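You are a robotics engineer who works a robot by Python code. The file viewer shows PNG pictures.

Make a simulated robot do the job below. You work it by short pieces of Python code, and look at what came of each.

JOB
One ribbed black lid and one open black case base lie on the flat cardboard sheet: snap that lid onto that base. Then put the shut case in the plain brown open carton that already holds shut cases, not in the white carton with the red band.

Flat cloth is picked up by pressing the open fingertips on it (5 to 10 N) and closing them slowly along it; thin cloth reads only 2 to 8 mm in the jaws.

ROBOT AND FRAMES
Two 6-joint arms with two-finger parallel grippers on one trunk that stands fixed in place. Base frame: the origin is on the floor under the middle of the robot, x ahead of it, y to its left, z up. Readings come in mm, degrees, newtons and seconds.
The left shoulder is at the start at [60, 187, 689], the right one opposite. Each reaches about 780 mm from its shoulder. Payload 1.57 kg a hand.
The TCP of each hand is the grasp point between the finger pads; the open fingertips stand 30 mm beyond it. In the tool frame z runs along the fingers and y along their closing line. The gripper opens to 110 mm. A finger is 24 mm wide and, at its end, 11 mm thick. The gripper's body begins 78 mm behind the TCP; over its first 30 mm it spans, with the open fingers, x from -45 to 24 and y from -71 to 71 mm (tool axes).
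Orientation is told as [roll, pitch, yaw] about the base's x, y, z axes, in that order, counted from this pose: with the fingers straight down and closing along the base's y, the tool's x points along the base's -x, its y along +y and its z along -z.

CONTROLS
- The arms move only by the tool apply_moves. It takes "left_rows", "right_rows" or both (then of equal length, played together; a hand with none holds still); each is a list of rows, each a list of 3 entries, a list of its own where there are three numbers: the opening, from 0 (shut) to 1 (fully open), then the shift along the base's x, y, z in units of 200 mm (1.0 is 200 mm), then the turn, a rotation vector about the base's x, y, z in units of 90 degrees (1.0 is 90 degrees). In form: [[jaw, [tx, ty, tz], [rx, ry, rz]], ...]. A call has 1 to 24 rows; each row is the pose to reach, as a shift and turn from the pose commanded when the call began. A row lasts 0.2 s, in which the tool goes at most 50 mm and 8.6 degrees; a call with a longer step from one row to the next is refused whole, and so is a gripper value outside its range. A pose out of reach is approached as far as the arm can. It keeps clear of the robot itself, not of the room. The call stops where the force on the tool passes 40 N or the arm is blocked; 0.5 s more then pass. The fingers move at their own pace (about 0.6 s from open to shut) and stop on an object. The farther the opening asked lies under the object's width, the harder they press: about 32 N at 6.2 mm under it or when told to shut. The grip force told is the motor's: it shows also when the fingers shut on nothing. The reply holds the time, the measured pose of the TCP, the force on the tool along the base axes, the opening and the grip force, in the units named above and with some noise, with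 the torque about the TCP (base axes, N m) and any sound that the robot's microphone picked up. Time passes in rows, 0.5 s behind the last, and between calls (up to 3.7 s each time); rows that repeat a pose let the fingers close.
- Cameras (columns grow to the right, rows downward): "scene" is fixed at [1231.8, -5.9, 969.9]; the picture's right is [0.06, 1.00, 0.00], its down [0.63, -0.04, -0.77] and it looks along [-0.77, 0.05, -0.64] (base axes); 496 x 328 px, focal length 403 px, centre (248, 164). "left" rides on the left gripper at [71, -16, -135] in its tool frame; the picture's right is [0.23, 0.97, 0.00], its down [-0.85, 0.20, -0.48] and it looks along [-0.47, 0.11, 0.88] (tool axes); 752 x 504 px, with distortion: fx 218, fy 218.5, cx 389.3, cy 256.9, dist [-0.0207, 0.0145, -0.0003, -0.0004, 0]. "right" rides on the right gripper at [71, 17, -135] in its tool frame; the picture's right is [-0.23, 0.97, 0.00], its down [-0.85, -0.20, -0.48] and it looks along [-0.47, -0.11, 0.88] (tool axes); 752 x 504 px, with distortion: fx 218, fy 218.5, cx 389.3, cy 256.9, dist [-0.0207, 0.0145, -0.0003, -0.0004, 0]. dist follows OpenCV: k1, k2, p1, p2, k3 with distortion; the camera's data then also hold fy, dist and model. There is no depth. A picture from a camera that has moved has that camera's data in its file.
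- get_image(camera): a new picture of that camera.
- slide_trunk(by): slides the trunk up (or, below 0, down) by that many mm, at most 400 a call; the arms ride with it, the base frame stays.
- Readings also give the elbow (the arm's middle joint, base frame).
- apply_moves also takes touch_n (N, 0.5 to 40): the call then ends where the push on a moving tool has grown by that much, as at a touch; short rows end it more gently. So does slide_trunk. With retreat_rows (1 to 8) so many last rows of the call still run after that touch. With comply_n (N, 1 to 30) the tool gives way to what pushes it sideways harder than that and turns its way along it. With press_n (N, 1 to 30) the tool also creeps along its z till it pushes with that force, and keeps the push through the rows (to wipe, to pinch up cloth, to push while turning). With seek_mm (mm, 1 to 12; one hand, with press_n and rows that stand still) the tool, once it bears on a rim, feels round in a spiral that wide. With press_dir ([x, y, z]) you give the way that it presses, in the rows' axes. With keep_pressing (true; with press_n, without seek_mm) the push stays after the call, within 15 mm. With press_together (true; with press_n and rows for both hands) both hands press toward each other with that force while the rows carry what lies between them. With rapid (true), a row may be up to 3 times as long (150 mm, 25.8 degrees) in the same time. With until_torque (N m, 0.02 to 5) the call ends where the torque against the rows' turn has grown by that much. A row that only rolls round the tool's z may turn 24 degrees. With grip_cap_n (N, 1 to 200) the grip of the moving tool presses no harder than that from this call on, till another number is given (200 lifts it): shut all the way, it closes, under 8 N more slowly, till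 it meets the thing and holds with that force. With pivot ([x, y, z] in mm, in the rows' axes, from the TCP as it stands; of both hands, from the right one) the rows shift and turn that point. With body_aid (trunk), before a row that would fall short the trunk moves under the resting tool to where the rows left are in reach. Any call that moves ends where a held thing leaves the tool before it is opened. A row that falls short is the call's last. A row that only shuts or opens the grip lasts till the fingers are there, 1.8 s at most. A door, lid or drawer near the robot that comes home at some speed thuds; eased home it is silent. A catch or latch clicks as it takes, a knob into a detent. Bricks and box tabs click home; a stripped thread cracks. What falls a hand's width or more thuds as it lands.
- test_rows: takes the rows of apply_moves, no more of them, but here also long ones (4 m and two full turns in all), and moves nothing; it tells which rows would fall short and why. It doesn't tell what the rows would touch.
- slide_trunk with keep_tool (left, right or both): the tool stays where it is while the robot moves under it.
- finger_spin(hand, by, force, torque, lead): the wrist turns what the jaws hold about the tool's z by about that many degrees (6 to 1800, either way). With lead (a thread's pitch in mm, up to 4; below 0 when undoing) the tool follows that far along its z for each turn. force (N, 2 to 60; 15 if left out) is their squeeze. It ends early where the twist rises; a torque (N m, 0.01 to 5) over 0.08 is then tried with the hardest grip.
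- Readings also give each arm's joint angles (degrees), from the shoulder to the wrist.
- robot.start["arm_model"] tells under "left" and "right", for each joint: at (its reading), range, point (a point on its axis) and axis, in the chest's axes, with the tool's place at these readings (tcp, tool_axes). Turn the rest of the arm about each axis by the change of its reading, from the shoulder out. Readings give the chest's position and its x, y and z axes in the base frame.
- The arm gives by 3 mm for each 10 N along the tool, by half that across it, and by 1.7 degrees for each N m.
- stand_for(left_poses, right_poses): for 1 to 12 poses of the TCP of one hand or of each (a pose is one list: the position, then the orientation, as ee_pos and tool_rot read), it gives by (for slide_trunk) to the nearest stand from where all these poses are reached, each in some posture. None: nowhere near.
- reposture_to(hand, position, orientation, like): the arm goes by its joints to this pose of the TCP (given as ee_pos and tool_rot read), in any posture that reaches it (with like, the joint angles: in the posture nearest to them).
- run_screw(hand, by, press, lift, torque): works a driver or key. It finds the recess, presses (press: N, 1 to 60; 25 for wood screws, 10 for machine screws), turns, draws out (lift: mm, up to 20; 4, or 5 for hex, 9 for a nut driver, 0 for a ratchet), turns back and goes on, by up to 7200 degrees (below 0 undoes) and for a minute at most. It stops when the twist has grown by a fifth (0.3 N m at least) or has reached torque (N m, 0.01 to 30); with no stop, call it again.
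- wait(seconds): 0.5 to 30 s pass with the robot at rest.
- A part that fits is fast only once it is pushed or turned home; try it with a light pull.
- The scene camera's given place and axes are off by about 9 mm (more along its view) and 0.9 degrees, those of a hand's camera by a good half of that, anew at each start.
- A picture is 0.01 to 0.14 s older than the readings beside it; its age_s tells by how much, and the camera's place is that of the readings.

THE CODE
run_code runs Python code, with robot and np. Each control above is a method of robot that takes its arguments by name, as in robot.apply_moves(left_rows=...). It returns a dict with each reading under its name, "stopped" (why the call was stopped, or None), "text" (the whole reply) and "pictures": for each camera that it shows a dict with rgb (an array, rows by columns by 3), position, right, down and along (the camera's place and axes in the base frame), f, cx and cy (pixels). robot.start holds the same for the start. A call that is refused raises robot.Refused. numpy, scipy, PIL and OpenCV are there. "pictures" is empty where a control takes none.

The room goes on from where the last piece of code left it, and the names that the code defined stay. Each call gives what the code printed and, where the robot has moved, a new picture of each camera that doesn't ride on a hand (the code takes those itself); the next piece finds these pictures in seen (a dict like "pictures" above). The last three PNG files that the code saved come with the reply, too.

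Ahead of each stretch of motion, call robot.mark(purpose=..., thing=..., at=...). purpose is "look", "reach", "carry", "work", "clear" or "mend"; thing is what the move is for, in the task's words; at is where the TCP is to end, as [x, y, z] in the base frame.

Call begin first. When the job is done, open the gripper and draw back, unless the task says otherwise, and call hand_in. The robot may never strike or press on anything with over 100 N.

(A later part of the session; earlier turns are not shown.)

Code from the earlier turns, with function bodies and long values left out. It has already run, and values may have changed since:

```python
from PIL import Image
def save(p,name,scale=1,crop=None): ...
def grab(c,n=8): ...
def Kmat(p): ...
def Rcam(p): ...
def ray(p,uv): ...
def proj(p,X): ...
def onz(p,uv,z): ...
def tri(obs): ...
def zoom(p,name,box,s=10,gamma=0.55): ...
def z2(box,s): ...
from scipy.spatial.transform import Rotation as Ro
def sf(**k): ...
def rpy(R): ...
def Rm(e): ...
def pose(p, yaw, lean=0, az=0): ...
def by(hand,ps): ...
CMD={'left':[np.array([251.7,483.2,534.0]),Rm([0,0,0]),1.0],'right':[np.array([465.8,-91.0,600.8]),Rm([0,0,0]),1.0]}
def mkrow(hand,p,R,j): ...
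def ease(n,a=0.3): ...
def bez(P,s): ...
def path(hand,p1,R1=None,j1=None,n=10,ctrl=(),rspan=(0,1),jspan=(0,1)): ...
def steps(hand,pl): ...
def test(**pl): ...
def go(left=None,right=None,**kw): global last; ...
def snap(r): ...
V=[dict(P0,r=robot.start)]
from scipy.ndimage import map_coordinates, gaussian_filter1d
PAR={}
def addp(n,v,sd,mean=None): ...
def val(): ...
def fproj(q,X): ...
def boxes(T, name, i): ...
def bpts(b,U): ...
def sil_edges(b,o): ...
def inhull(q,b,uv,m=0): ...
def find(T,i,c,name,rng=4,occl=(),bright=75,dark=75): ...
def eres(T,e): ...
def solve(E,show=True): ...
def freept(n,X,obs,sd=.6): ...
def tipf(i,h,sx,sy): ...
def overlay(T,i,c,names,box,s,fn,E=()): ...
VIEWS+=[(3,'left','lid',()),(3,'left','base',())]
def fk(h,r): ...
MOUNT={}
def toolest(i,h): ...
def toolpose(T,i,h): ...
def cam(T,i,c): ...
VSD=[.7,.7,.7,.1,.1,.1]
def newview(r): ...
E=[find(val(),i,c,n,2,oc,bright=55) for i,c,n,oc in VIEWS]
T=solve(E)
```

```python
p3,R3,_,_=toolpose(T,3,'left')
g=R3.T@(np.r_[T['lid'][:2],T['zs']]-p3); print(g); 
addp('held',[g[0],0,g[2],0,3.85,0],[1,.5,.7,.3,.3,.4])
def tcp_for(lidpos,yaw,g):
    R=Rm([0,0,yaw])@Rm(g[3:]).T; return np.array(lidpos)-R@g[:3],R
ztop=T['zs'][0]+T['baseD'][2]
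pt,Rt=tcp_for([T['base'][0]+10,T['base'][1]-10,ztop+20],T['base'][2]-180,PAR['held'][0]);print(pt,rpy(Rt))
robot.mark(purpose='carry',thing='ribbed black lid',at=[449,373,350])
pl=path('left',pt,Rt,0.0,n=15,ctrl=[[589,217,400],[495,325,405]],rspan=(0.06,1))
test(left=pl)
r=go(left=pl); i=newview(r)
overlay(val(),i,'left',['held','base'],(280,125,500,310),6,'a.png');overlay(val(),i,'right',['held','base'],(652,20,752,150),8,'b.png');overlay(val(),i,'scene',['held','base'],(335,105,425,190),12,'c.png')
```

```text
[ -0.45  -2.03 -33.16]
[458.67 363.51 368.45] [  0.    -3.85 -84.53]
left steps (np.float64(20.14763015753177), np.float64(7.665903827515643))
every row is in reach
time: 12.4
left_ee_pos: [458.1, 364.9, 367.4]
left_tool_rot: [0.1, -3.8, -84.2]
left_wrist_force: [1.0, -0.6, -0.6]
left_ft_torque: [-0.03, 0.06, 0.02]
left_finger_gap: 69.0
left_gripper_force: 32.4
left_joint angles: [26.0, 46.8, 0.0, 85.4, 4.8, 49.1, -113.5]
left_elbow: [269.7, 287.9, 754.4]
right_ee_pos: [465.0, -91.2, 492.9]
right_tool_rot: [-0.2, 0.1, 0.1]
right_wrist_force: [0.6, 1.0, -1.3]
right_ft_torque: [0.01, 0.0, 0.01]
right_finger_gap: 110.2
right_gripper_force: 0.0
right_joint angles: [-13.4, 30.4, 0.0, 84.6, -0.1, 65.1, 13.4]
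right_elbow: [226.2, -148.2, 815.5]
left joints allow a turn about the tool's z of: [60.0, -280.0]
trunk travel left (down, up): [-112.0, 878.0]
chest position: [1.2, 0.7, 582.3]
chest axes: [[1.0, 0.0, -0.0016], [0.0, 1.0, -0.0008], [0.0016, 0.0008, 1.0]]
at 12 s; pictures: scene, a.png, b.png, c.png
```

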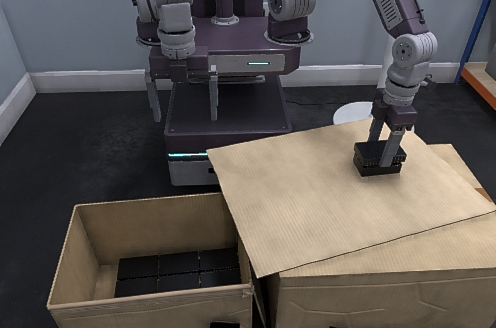

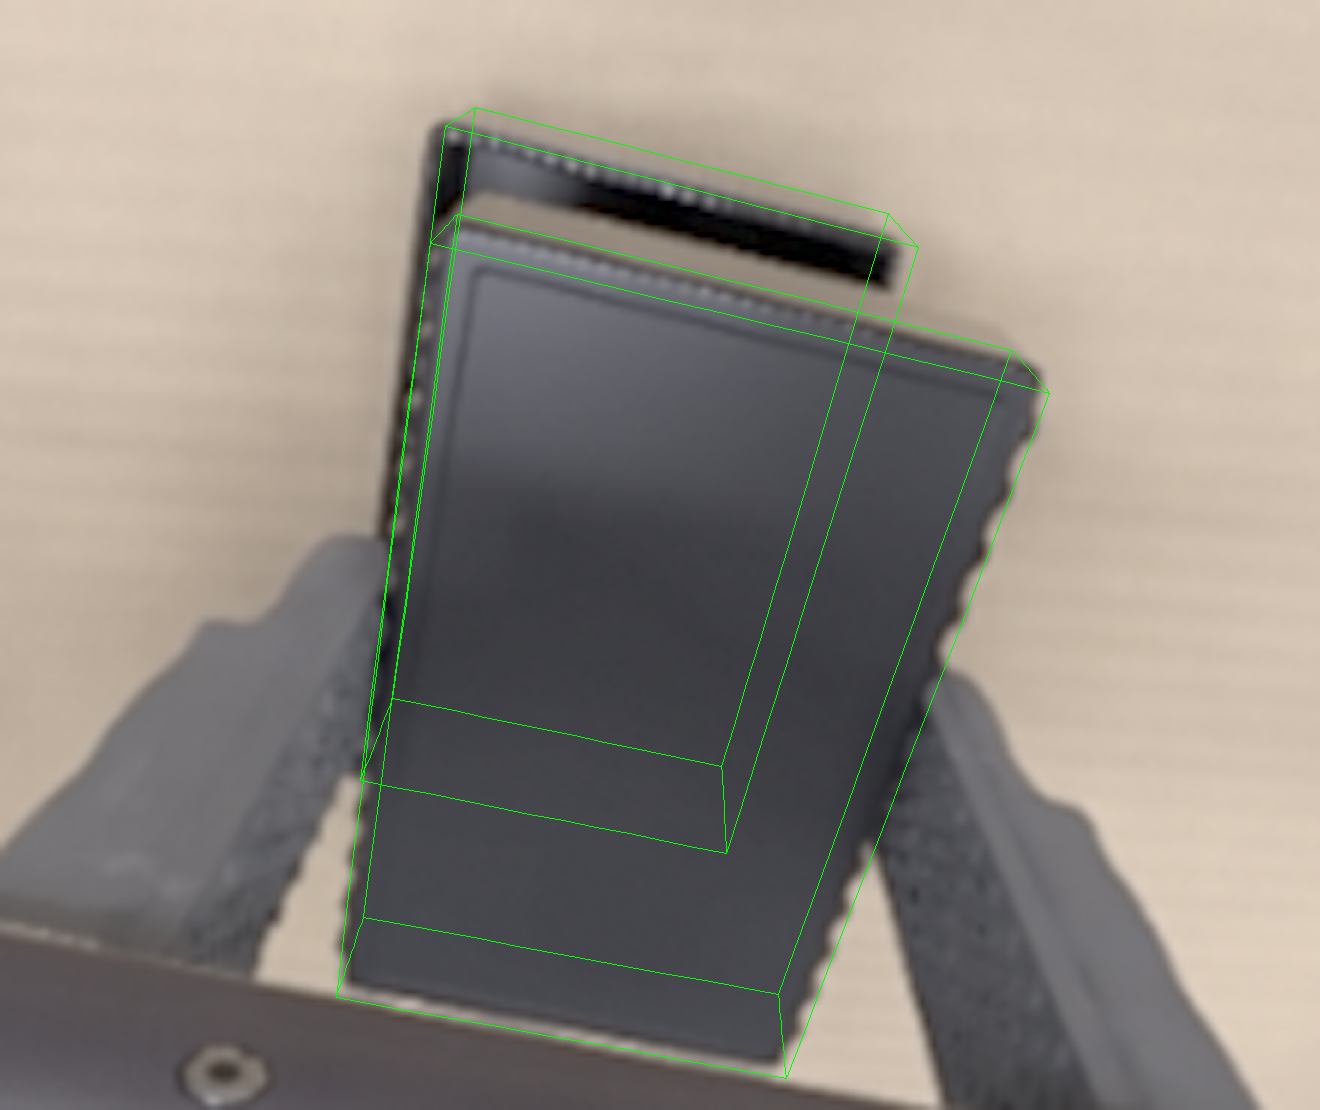

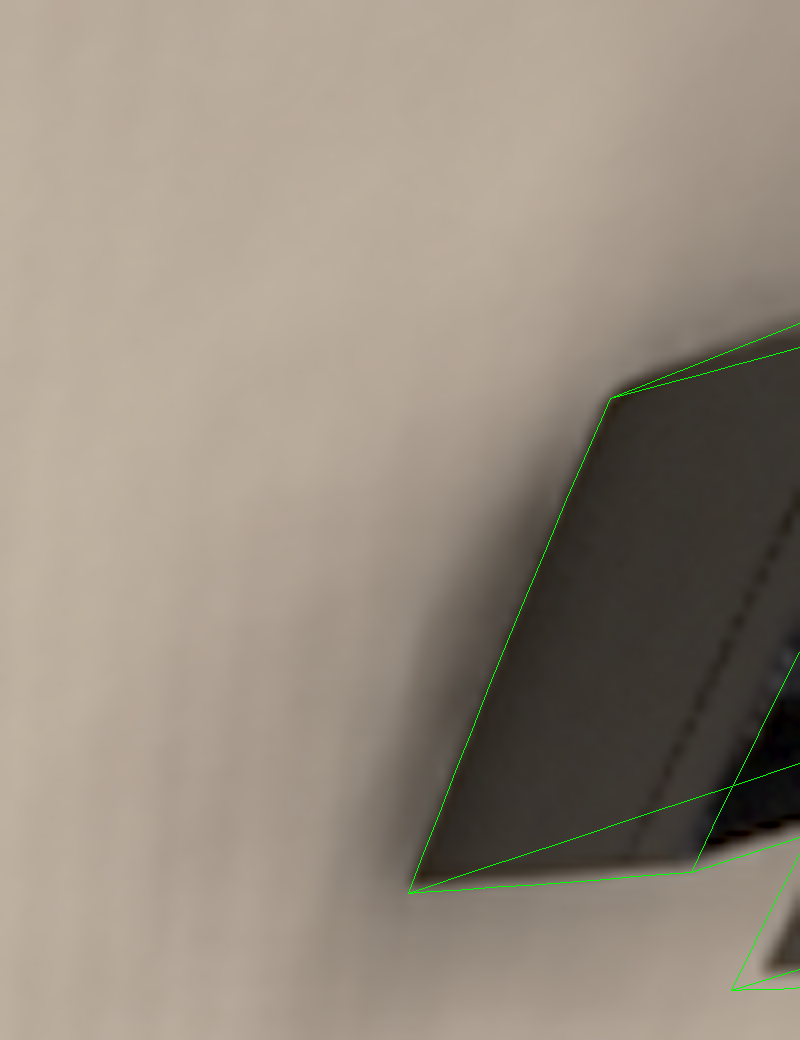

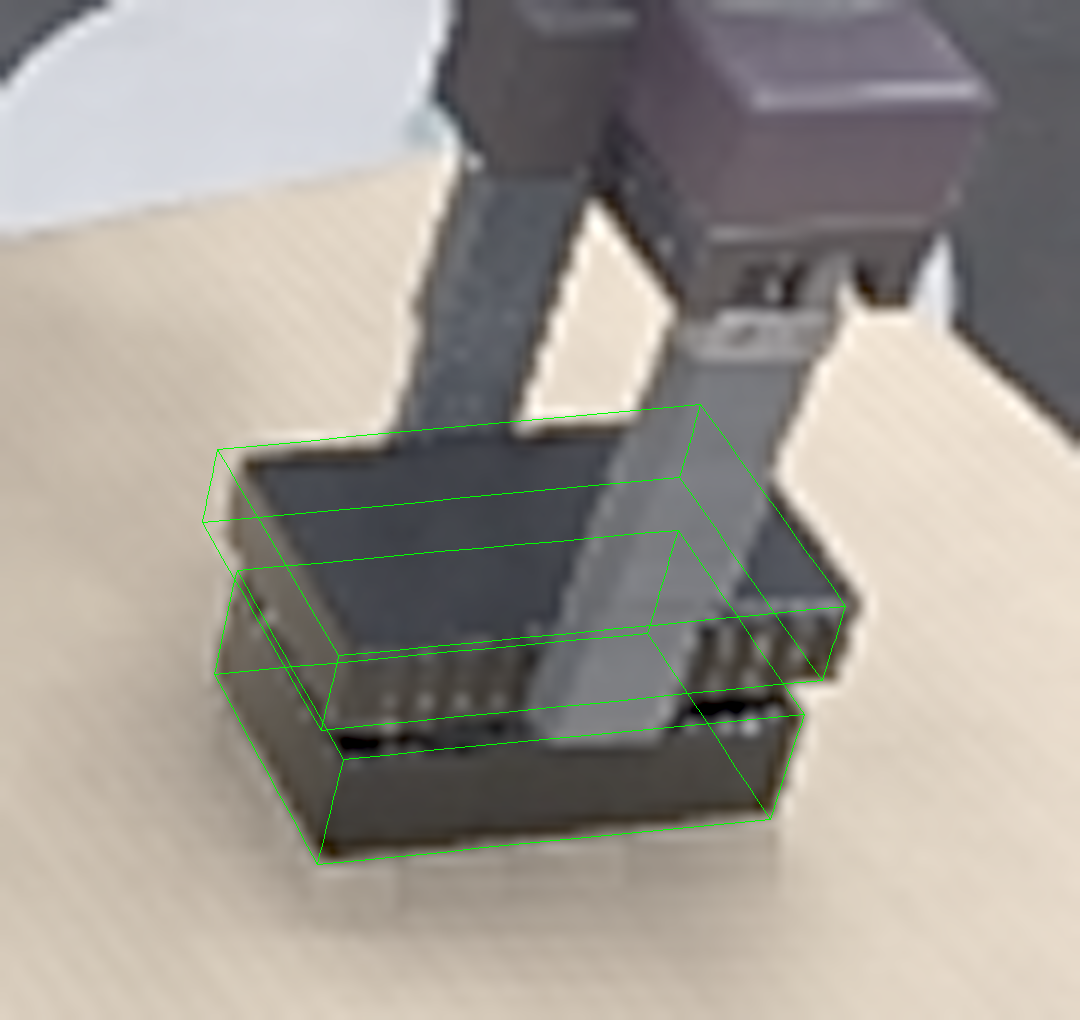

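```python
def find2(T,i,c,name,edges,rng=3,pol=1,minc=25,occl=()):
    q=cam(T,i,c);b=boxes(T,name,i);G=q['rgbf'][...,0];H,W=G.shape
    cen=fproj(q,bpts(b,[0,0,.5]))[0];U=[];P=[];N=[]
    for A,B in edges:
        A=np.array(A,float);B=np.array(B,float)
        e=fproj(q,bpts(b,[A,B]));Lp=np.linalg.norm(e[0]-e[1])
        ts=np.linspace(0,1,max(2,min(50,int(Lp/1.3))));us=A+ts[:,None]*(B-A)
        uv=fproj(q,bpts(b,us));tg=fproj(q,bpts(b,us+1e-3*(B-A)))-uv;tg/=np.linalg.norm(tg,axis=1,keepdims=True)
        n=np.c_[tg[:,1],-tg[:,0]];n*=np.sign(((uv-cen)*n).sum(1))[:,None]*pol
        ok=(uv[:,0]>2)&(uv[:,0]<W-2)&(uv[:,1]>2)&(uv[:,1]<H-2)
        for on,m in occl: ok&=~inhull(q,boxes(T,on,i),uv,m)
        s=np.arange(-rng-3,rng+3.01,.1)
        for k in np.where(ok)[0]:
            xy=uv[k]+s[:,None]*n[k];g=map_coordinates(G,[xy[:,1]-.5,xy[:,0]-.5],order=1,mode='nearest')
            dg=gaussian_filter1d(g,6,order=1);j=30+np.argmax(dg[30:-30])
            if j<=30 or j>=len(s)-31 or g[j+10]-g[j-10]<minc: continue
            U.append(us[k]);P.append(xy[j]);N.append(n[k])
    return dict(i=i,c=c,name=name,U=np.array(U).reshape(-1,3),P=np.array(P).reshape(-1,2),N=np.array(N).reshape(-1,2))
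ex=lambda y,z,a=-.45,b=.45:([a,y,z],[b,y,z])
ey=lambda x,z,a=-.42,b=.42:([x,a,z],[x,b,z])
ez=lambda x,y,a=.2,b=.8:([x,y,a],[x,y,b])
def novert(e):
    k=(e['U'][:,2]==0)|(e['U'][:,2]==1); return dict(e,U=e['U'][k],P=e['P'][k],N=e['N'][k])
heldE=[ey(-.5,1),ey(.5,1),ex(.5,1,-.45,-.15),ex(.5,1,.2,.45),ex(-.5,1,.25,.45)]
def allE(rng):
    T=val();E=[]
    for i,c in [(0,'scene'),(0,'right'),(1,'right')]: E.append(novert(find(T,i,c,'lid',rng,bright=55)))
    for i,c in [(0,'scene'),(0,'right'),(1,'right'),(2,'left'),(0,'left'),(3,'left')]: E.append(find(T,i,c,'base',rng,bright=55))
    E.append(find2(T,2,'left','lid',[ey(-.5,1),ey(.5,1),ex(.5,1),ex(-.5,1)],rng+2*(rng>2),minc=15))
    E.append(find2(T,3,'left','lid',heldE+[ex(-.5,1,-.45,-.2)],rng+3*(rng>2),minc=15))
    E.append(find2(T,5,'left','held',heldE,rng+3*(rng>2),minc=15))
    E.append(find2(T,5,'left','held',[ey(-.5,0,-.3,.2)],rng+4*(rng>2),pol=-1))
    E.append(find2(T,5,'left','base',[ey(.5,1),ex(.5,1,0,.47),ex(-.5,1,.45,.48)],rng+1))
    E.append(find2(T,5,'scene','held',[ex(-.5,1,.2,.45),ex(-.5,1,-.3,-.15),ey(-.5,1,0,.45),ex(.5,0,-.48,-.45)],rng))
    return E
E=allE(4);T=solve(E,False);E=allE(2);T=solve(E)
i=5
overlay(T,i,'left',['held','base'],(320,135,470,310),7,'a.png',E);overlay(T,i,'right',['held','base'],(652,20,752,150),8,'b.png',E);overlay(T,i,'scene',['held','base'],(335,105,425,190),12,'c.png',E)
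def rel(T,i,name='held'):
    h=boxes(T,name,i);b=boxes(T,'base',i);e=rpy(h[1])
    return h[0]-b[0]-[0,0,b[2][2]],np.array([e[0],e[1],e[2]+180-T['base'][2]])
print(rel(T,5))
```

```text
c_scene [ 4.42  3.06 13.65 -0.32 -0.01 -0.4 ] +- [2.74 3.37 6.46 0.21 0.16 0.16]
c_left [ 1.7   1.78 -1.52  0.49 -0.09  0.02] +- [0.49 0.56 0.91 0.14 0.13 0.11]
c_right [-4.42  0.58  0.82  0.24 -0.12 -0.02] +- [0.6  0.64 1.71 0.13 0.15 0.11]
b_scene [-0.16] +- [0.07]
b_left [0.03] +- [0.1]
b_right [-0.14] +- [0.07]
zs [286.91] +- [0.76]
lid [591.06 214.72  -0.26] +- [0.53 0.44 0.14]
lidD [106.98  67.85  20.26] +- [0.47 0.36 0.45]
base [447.48 372.02  95.74] +- [0.55 0.49 0.13]
baseD [99.44 62.8  28.95] +- [0.4  0.21 0.35]
v0left [-0.63 -0.27 -0.7  -0.01  0.1   0.05] +- [0.6  0.6  0.65 0.09 0.09 0.09]
v0right [-0.12 -0.02 -0.39 -0.   -0.03  0.07] +- [0.59 0.56 0.6  0.08 0.08 0.08]
v1left [-0.29  0.3   0.08  0.02  0.01  0.01] +- [0.61 0.61 0.68 0.1  0.1  0.1 ]
v1right [ 0.16  0.16  0.2   0.05  0.01 -0.04] +- [0.58 0.54 0.62 0.08 0.08 0.08]
v2left [ 0.49 -0.24 -0.15 -0.07 -0.02  0.27] +- [0.43 0.44 0.47 0.09 0.09 0.07]
v2right [-0.45 -0.14  0.09 -0.04  0.04 -0.02] +- [0.6  0.61 0.68 0.09 0.09 0.1 ]
shA [354.5  -61.87 283.11] +- [1.07 0.95 1.81]
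shB [761.12  46.79 286.3 ] +- [1.5  1.22 1.87]
shC [203.49 497.77 287.07] +- [0.88 0.91 2.44]
bxC [357.47 611.44 284.  ] +- [1.28 1.2  1.83]
ca1 [ 502.63 -378.79  243.05] +- [1.58 2.56 2.62]
ca2 [ 777.21 -358.21  242.39] +- [2.53 2.84 3.46]
cs1 [ 567.83 -198.54   33.27] +- [1.75 2.03 3.53]
cs2 [560.1  -88.85  33.77] +- [1.64 1.74 3.4 ]
tip [11.06 29.11  0.17] +- [0.23 0.63 0.29]
f_scene [0.01] +- [0.01]
f_left [-0.] +- [0.]
f_right [0.] +- [0.]
v3left [ 0.07  0.15  0.72  0.05 -0.01 -0.38] +- [0.44 0.43 0.46 0.09 0.09 0.07]
v3right [-0.  0.  0.  0.  0. -0.] +- [0.7 0.7 0.7 0.1 0.1 0.1]
v4left [-0.  0.  0. -0. -0. -0.] +- [0.7 0.7 0.7 0.1 0.1 0.1]
v4right [ 0.  0.  0. -0.  0.  0.] +- [0.7 0.7 0.7 0.1 0.1 0.1]
held [ -2.81  -0.17 -33.57   0.11   4.13  -0.16] +- [0.4  0.25 0.61 0.26 0.22 0.17]
v5left [ 0.8  -0.03  0.26 -0.   -0.02  0.02] +- [0.51 0.55 0.56 0.1  0.1  0.09]
v5right [0. 0. 0. 0. 0. 0.] +- [0.7 0.7 0.7 0.1 0.1 0.1]
0 scene lid 99 0.11 | 0 right lid 131 0.13 | 1 right lid 166 0.09 | 0 scene base 97 0.13 | 0 right base 199 0.12 | 1 right base 89 0.62 | 2 left base 218 0.16 | 0 left base 40 0.22 | 3 left base 76 0.35 | 2 left lid 185 0.24 | 3 left lid 184 0.27 | 5 left held 166 0.13 | 5 left held 36 0.06 | 5 left base 95 0.07 | 5 scene held 20 0.18 | 
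0 scene [-0.18  0.31] | 0 right [-0.35 -0.05] | 0 left [-0.02  0.64] | 2 right [ 0.13 -0.4 ] | 0 scene [-0.04  0.01] | 0 right [ 0.05 -0.01] | 0 scene [1.12 0.07] | 0 left [-0.46  0.08] | 1 left [ 0.09 -0.19] | 0 scene [-0.32  0.11] | 0 left [-0.21  0.05] | 1 left [0.35 0.06] | 0 scene [-0.19 -0.08] | 0 right [ 0.28 -0.07] | 2 right [-0.06 -0.  ] | 0 scene [0.13 0.05] | 0 right [-0.2   0.08] | 0 scene [-0.08 -0.01] | 0 right [0.36 0.01] | 2 right [-0.2  -0.04] | 0 scene [ 0.22 -0.01] | 0 right [ 0.36 -0.04] | 2 right [-0.77  0.1 ] | 2 left [-0.08 -0.1 ] | 2 left [-0.15 -0.02] | 2 left [-0.33 -0.49] | 2 left [ 0.09 -0.27] | 0 right [-0.29  0.2 ] | 0 right [0.2  0.06] | 
(array([11.04, -6.81, 18.  ]), array([ 0.22,  0.34, -0.15]))
at 12 s; pictures: a.png, b.png, c.png
```

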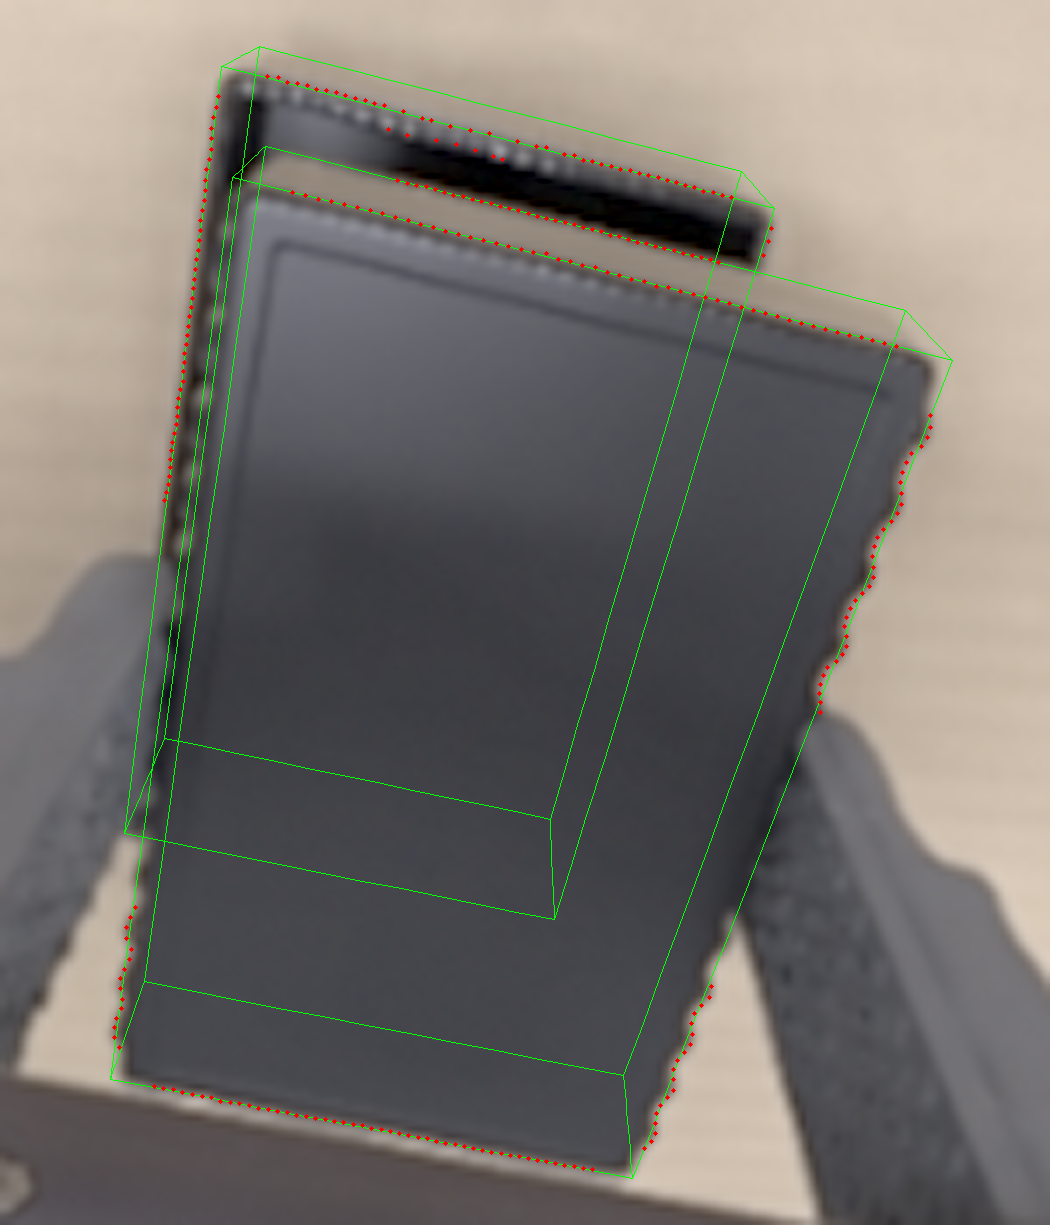

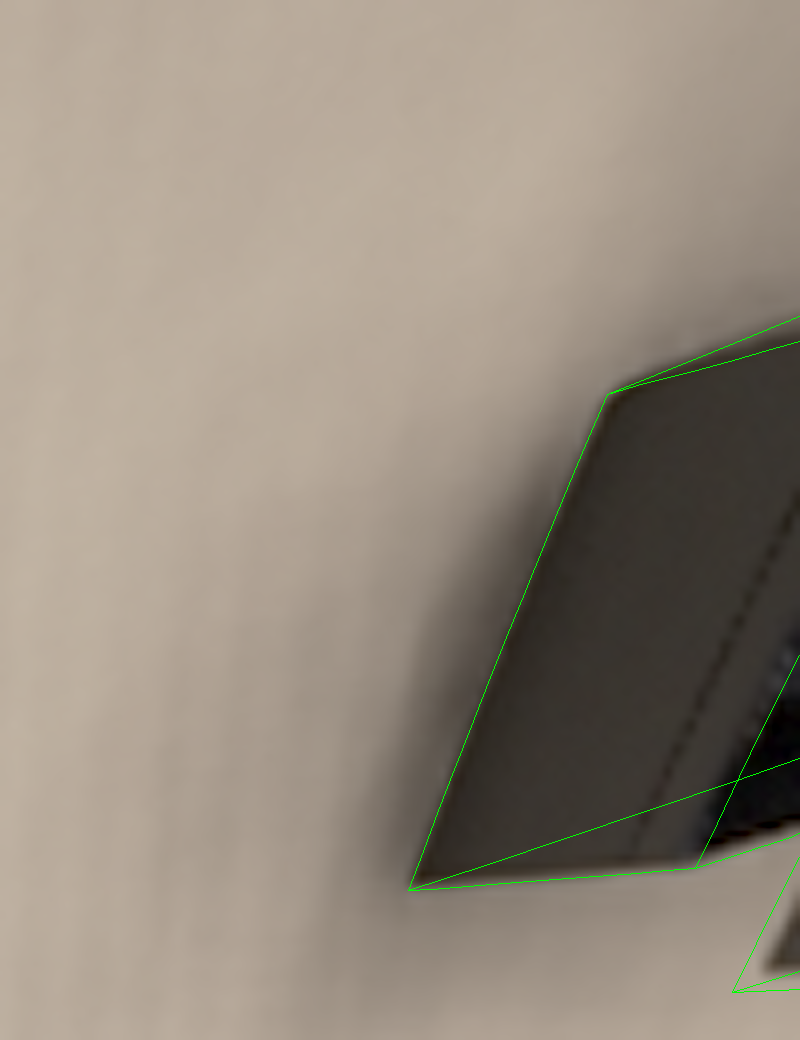

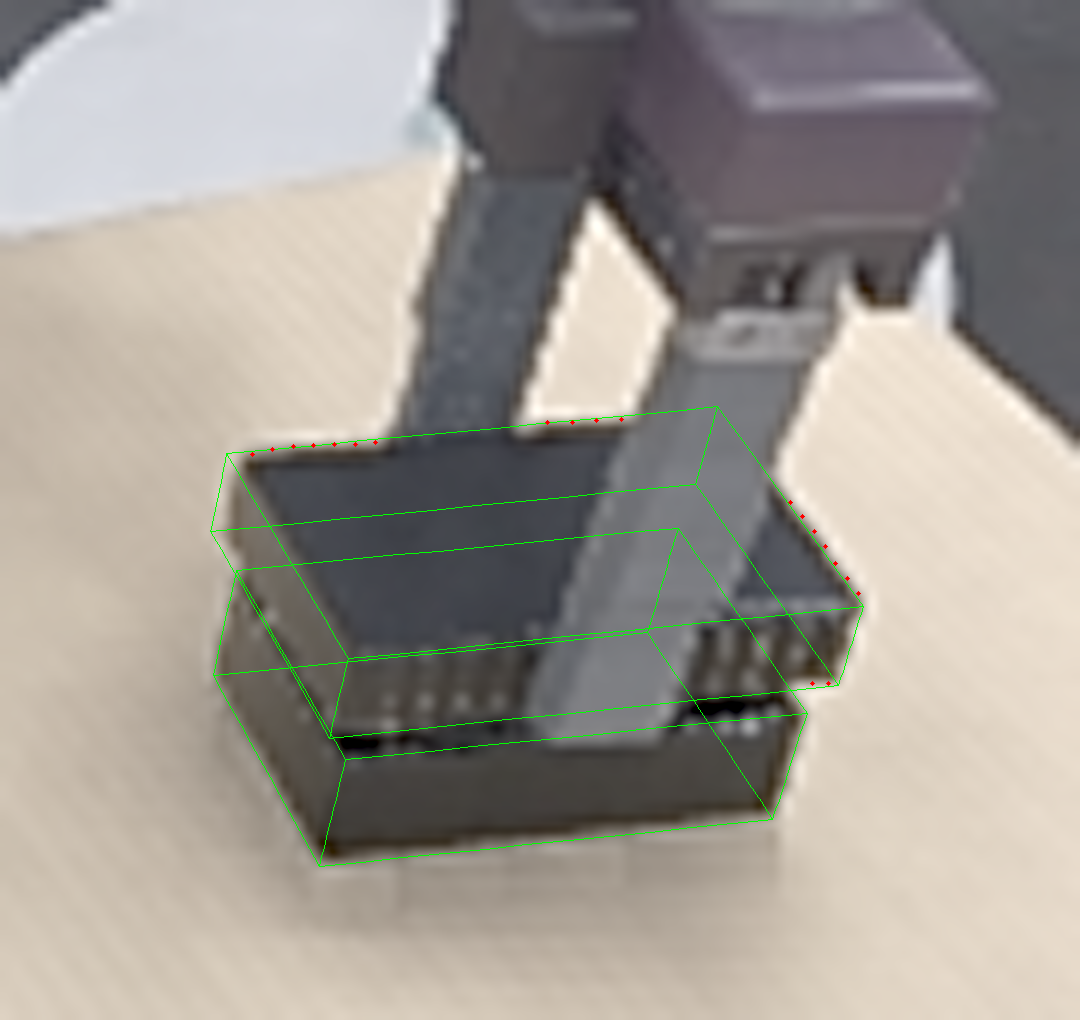

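```python
d,e=rel(T,5)
p5,R5,_,_=toolpose(T,5,'left');print(p5,rpy(R5),CMD['left'][0],rpy(CMD['left'][1]))
ztop=T['zs'][0]+T['baseD'][2]
g=T['held'].copy(); g[3:5]=[0.05,3.98]
pt,Rt=tcp_for([T['base'][0],T['base'][1]-0.2,ztop+3.5],T['base'][2]-180,g);print(pt,rpy(Rt))
pt=pt+0.7*(CMD['left'][0]-p5); Rt=Rm([0,0,-0.2])@Rt
robot.mark(purpose='carry',thing='ribbed black lid',at=[float(v) for v in pt])
pl=path('left',pt,Rt,0.0,n=4,ctrl=[pt+[0,0,9]])
r=go(left=pl); i=newview(r)
print(rel(val(),i))
overlay(val(),i,'left',['held','base'],(320,135,470,310),7,'a.png');overlay(val(),i,'right',['held','base'],(652,20,752,150),8,'b.png');overlay(val(),i,'scene',['held','base'],(335,105,425,190),12,'c.png')
```

```text
[458.68 364.63 367.54] [  0.1   -3.79 -84.26] [458.67 363.51 368.45] [  0.    -3.85 -84.53]
[447.73 371.37 353.04] [ -0.06  -3.98 -84.09]
time: 13.7
left_ee_pos: [446.3, 372.7, 353.4]
left_tool_rot: [-0.1, -3.9, -84.4]
left_wrist_force: [0.6, -0.1, -0.4]
left_ft_torque: [-0.01, 0.01, 0.03]
left_finger_gap: 69.0
left_gripper_force: 31.5
left_joint angles: [27.5, 47.4, 0.0, 88.1, 5.0, 46.0, -115.4]
left_elbow: [265.7, 295.1, 752.7]
right_ee_pos: [465.0, -91.2, 492.9]
right_tool_rot: [-0.2, 0.1, 0.1]
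right_wrist_force: [-0.3, -0.2, 0.4]
right_ft_torque: [-0.04, -0.01, 0.01]
right_finger_gap: 110.2
right_gripper_force: 0.1
right_joint angles: [-13.4, 30.4, 0.0, 84.6, -0.1, 65.1, 13.4]
right_elbow: [226.2, -148.2, 815.5]
left joints allow a turn about the tool's z of: [50.0, -280.0]
trunk travel left (down, up): [-112.0, 878.0]
chest position: [1.2, 0.7, 582.3]
chest axes: [[1.0, 0.0, -0.0016], [0.0, 1.0, -0.0009], [0.0016, 0.0009, 1.0]]
(array([-1.58,  0.86,  3.58]), array([ 0.09,  0.28, -0.3 ]))
at 14 s; pictures: scene, a.png, b.png, c.png
```

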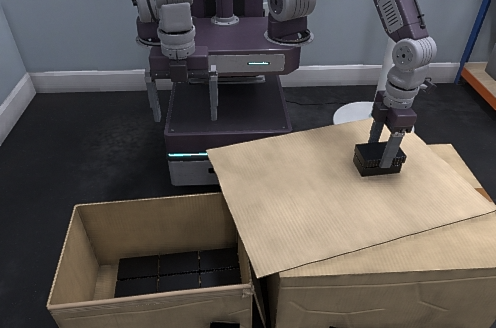

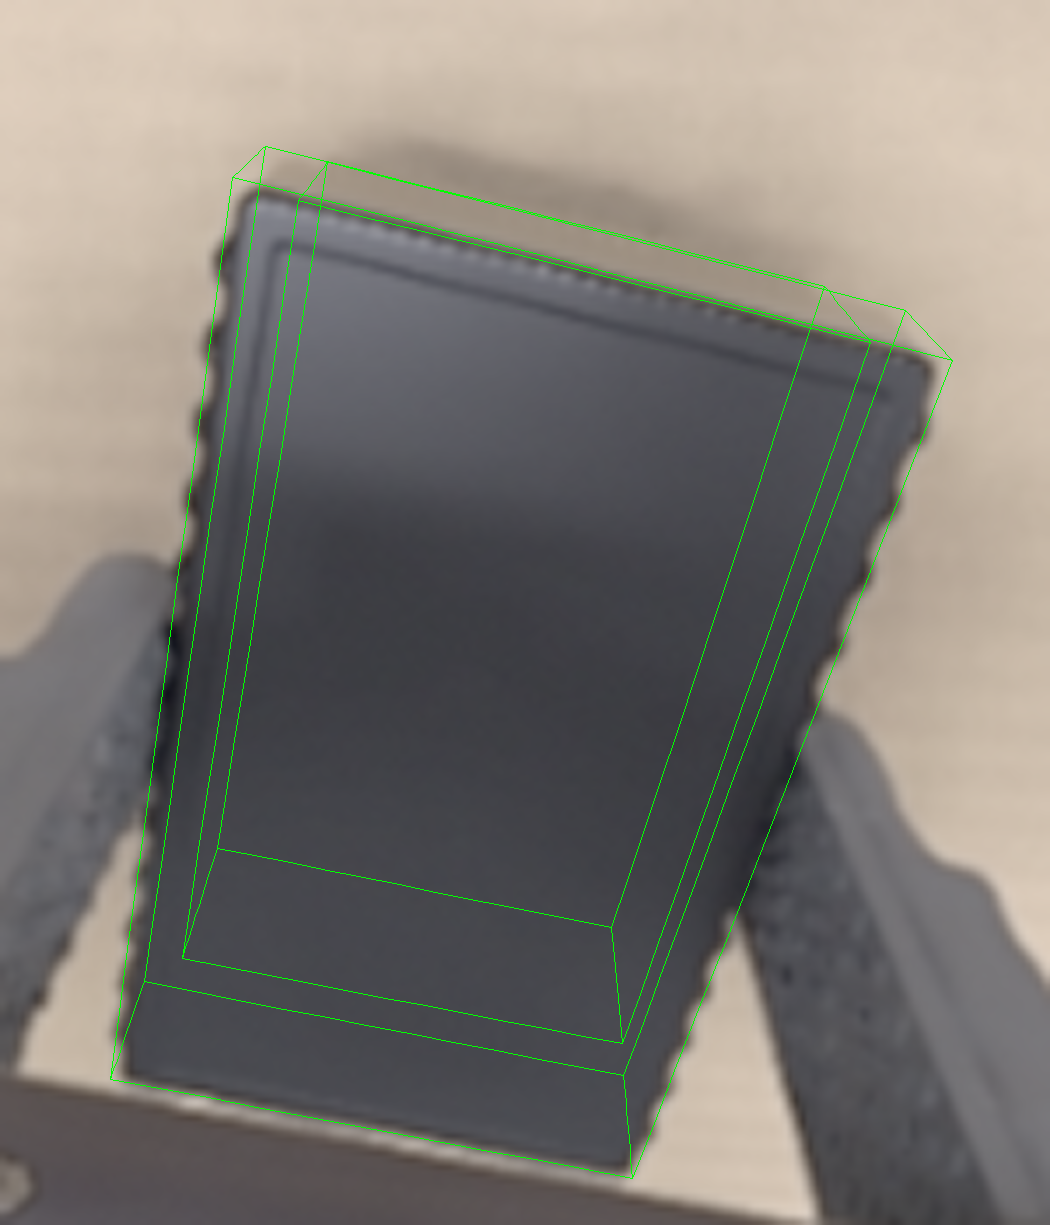

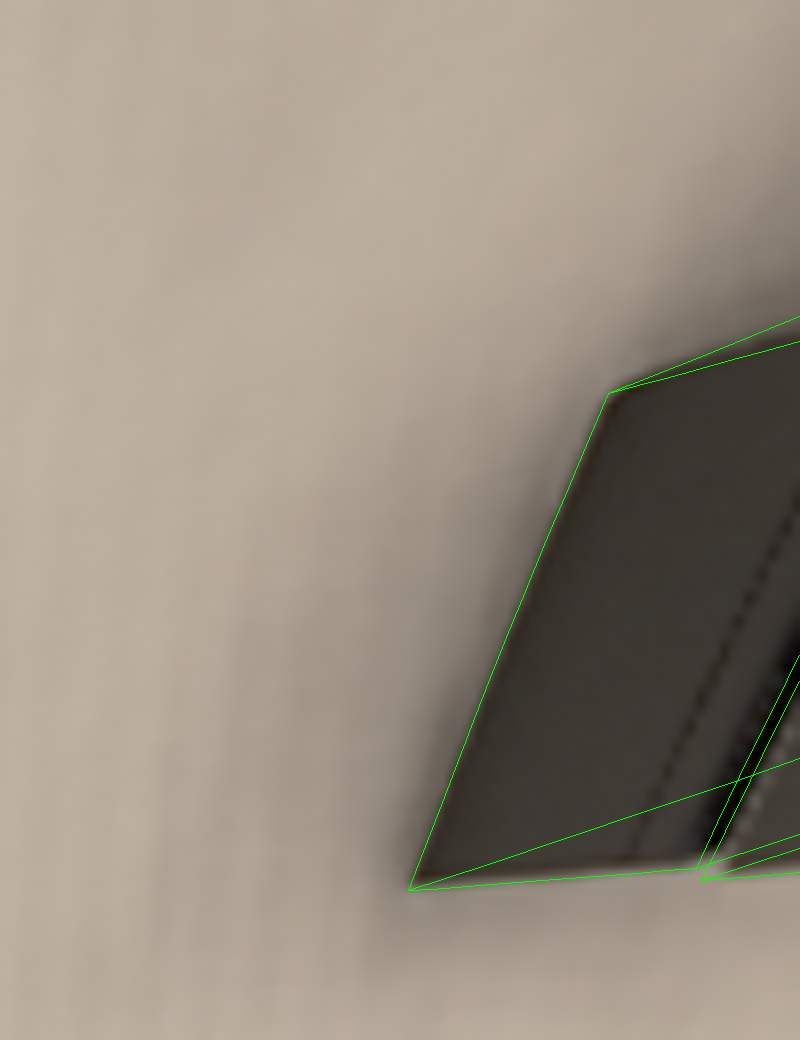

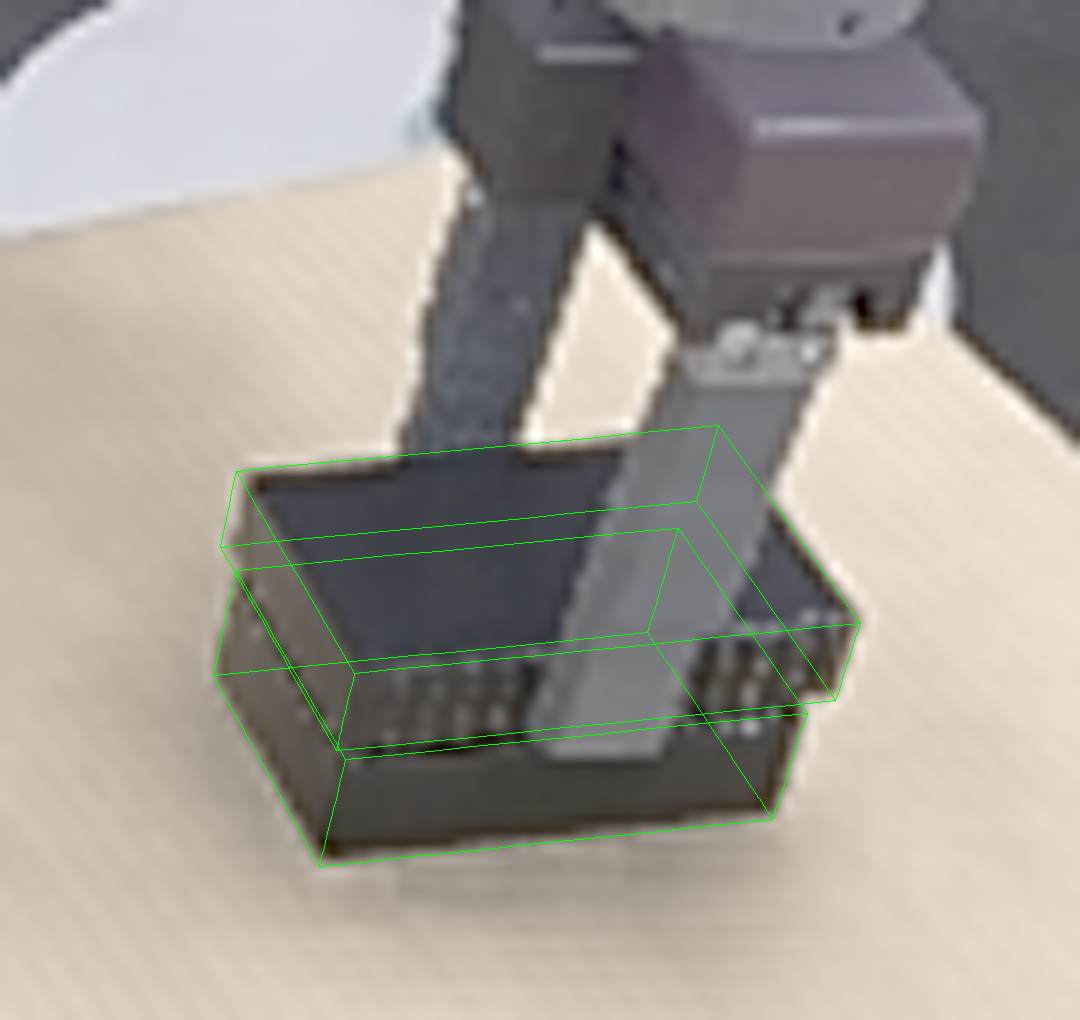

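```python
save(V[5]['left'],'a.png',2);save(V[6]['left'],'b.png',2)
a=np.hstack([zoom(V[k]['right'],None,(722,95,752,150),16) for k in (5,6)]);Image.fromarray(a).save('c.png')
for k in (5,6): print(fk('left',V[k]['r']),V[k]['r']['left_ee_pos'],V[k]['left']['position']-toolest(k,'left')[1]@MOUNT['left'][0])
```

```text
(array([457.73, 364.08, 367.16]), array([  0.1 ,  -3.79, -84.32])) [458.1, 364.9, 367.4] [457.82 365.   367.27]
(array([446.1 , 370.98, 352.94]), array([  0.01,  -3.83, -84.38])) [446.3, 372.7, 353.4] [446.01 373.38 353.03]
at 14 s; pictures: a.png, b.png, c.png
```

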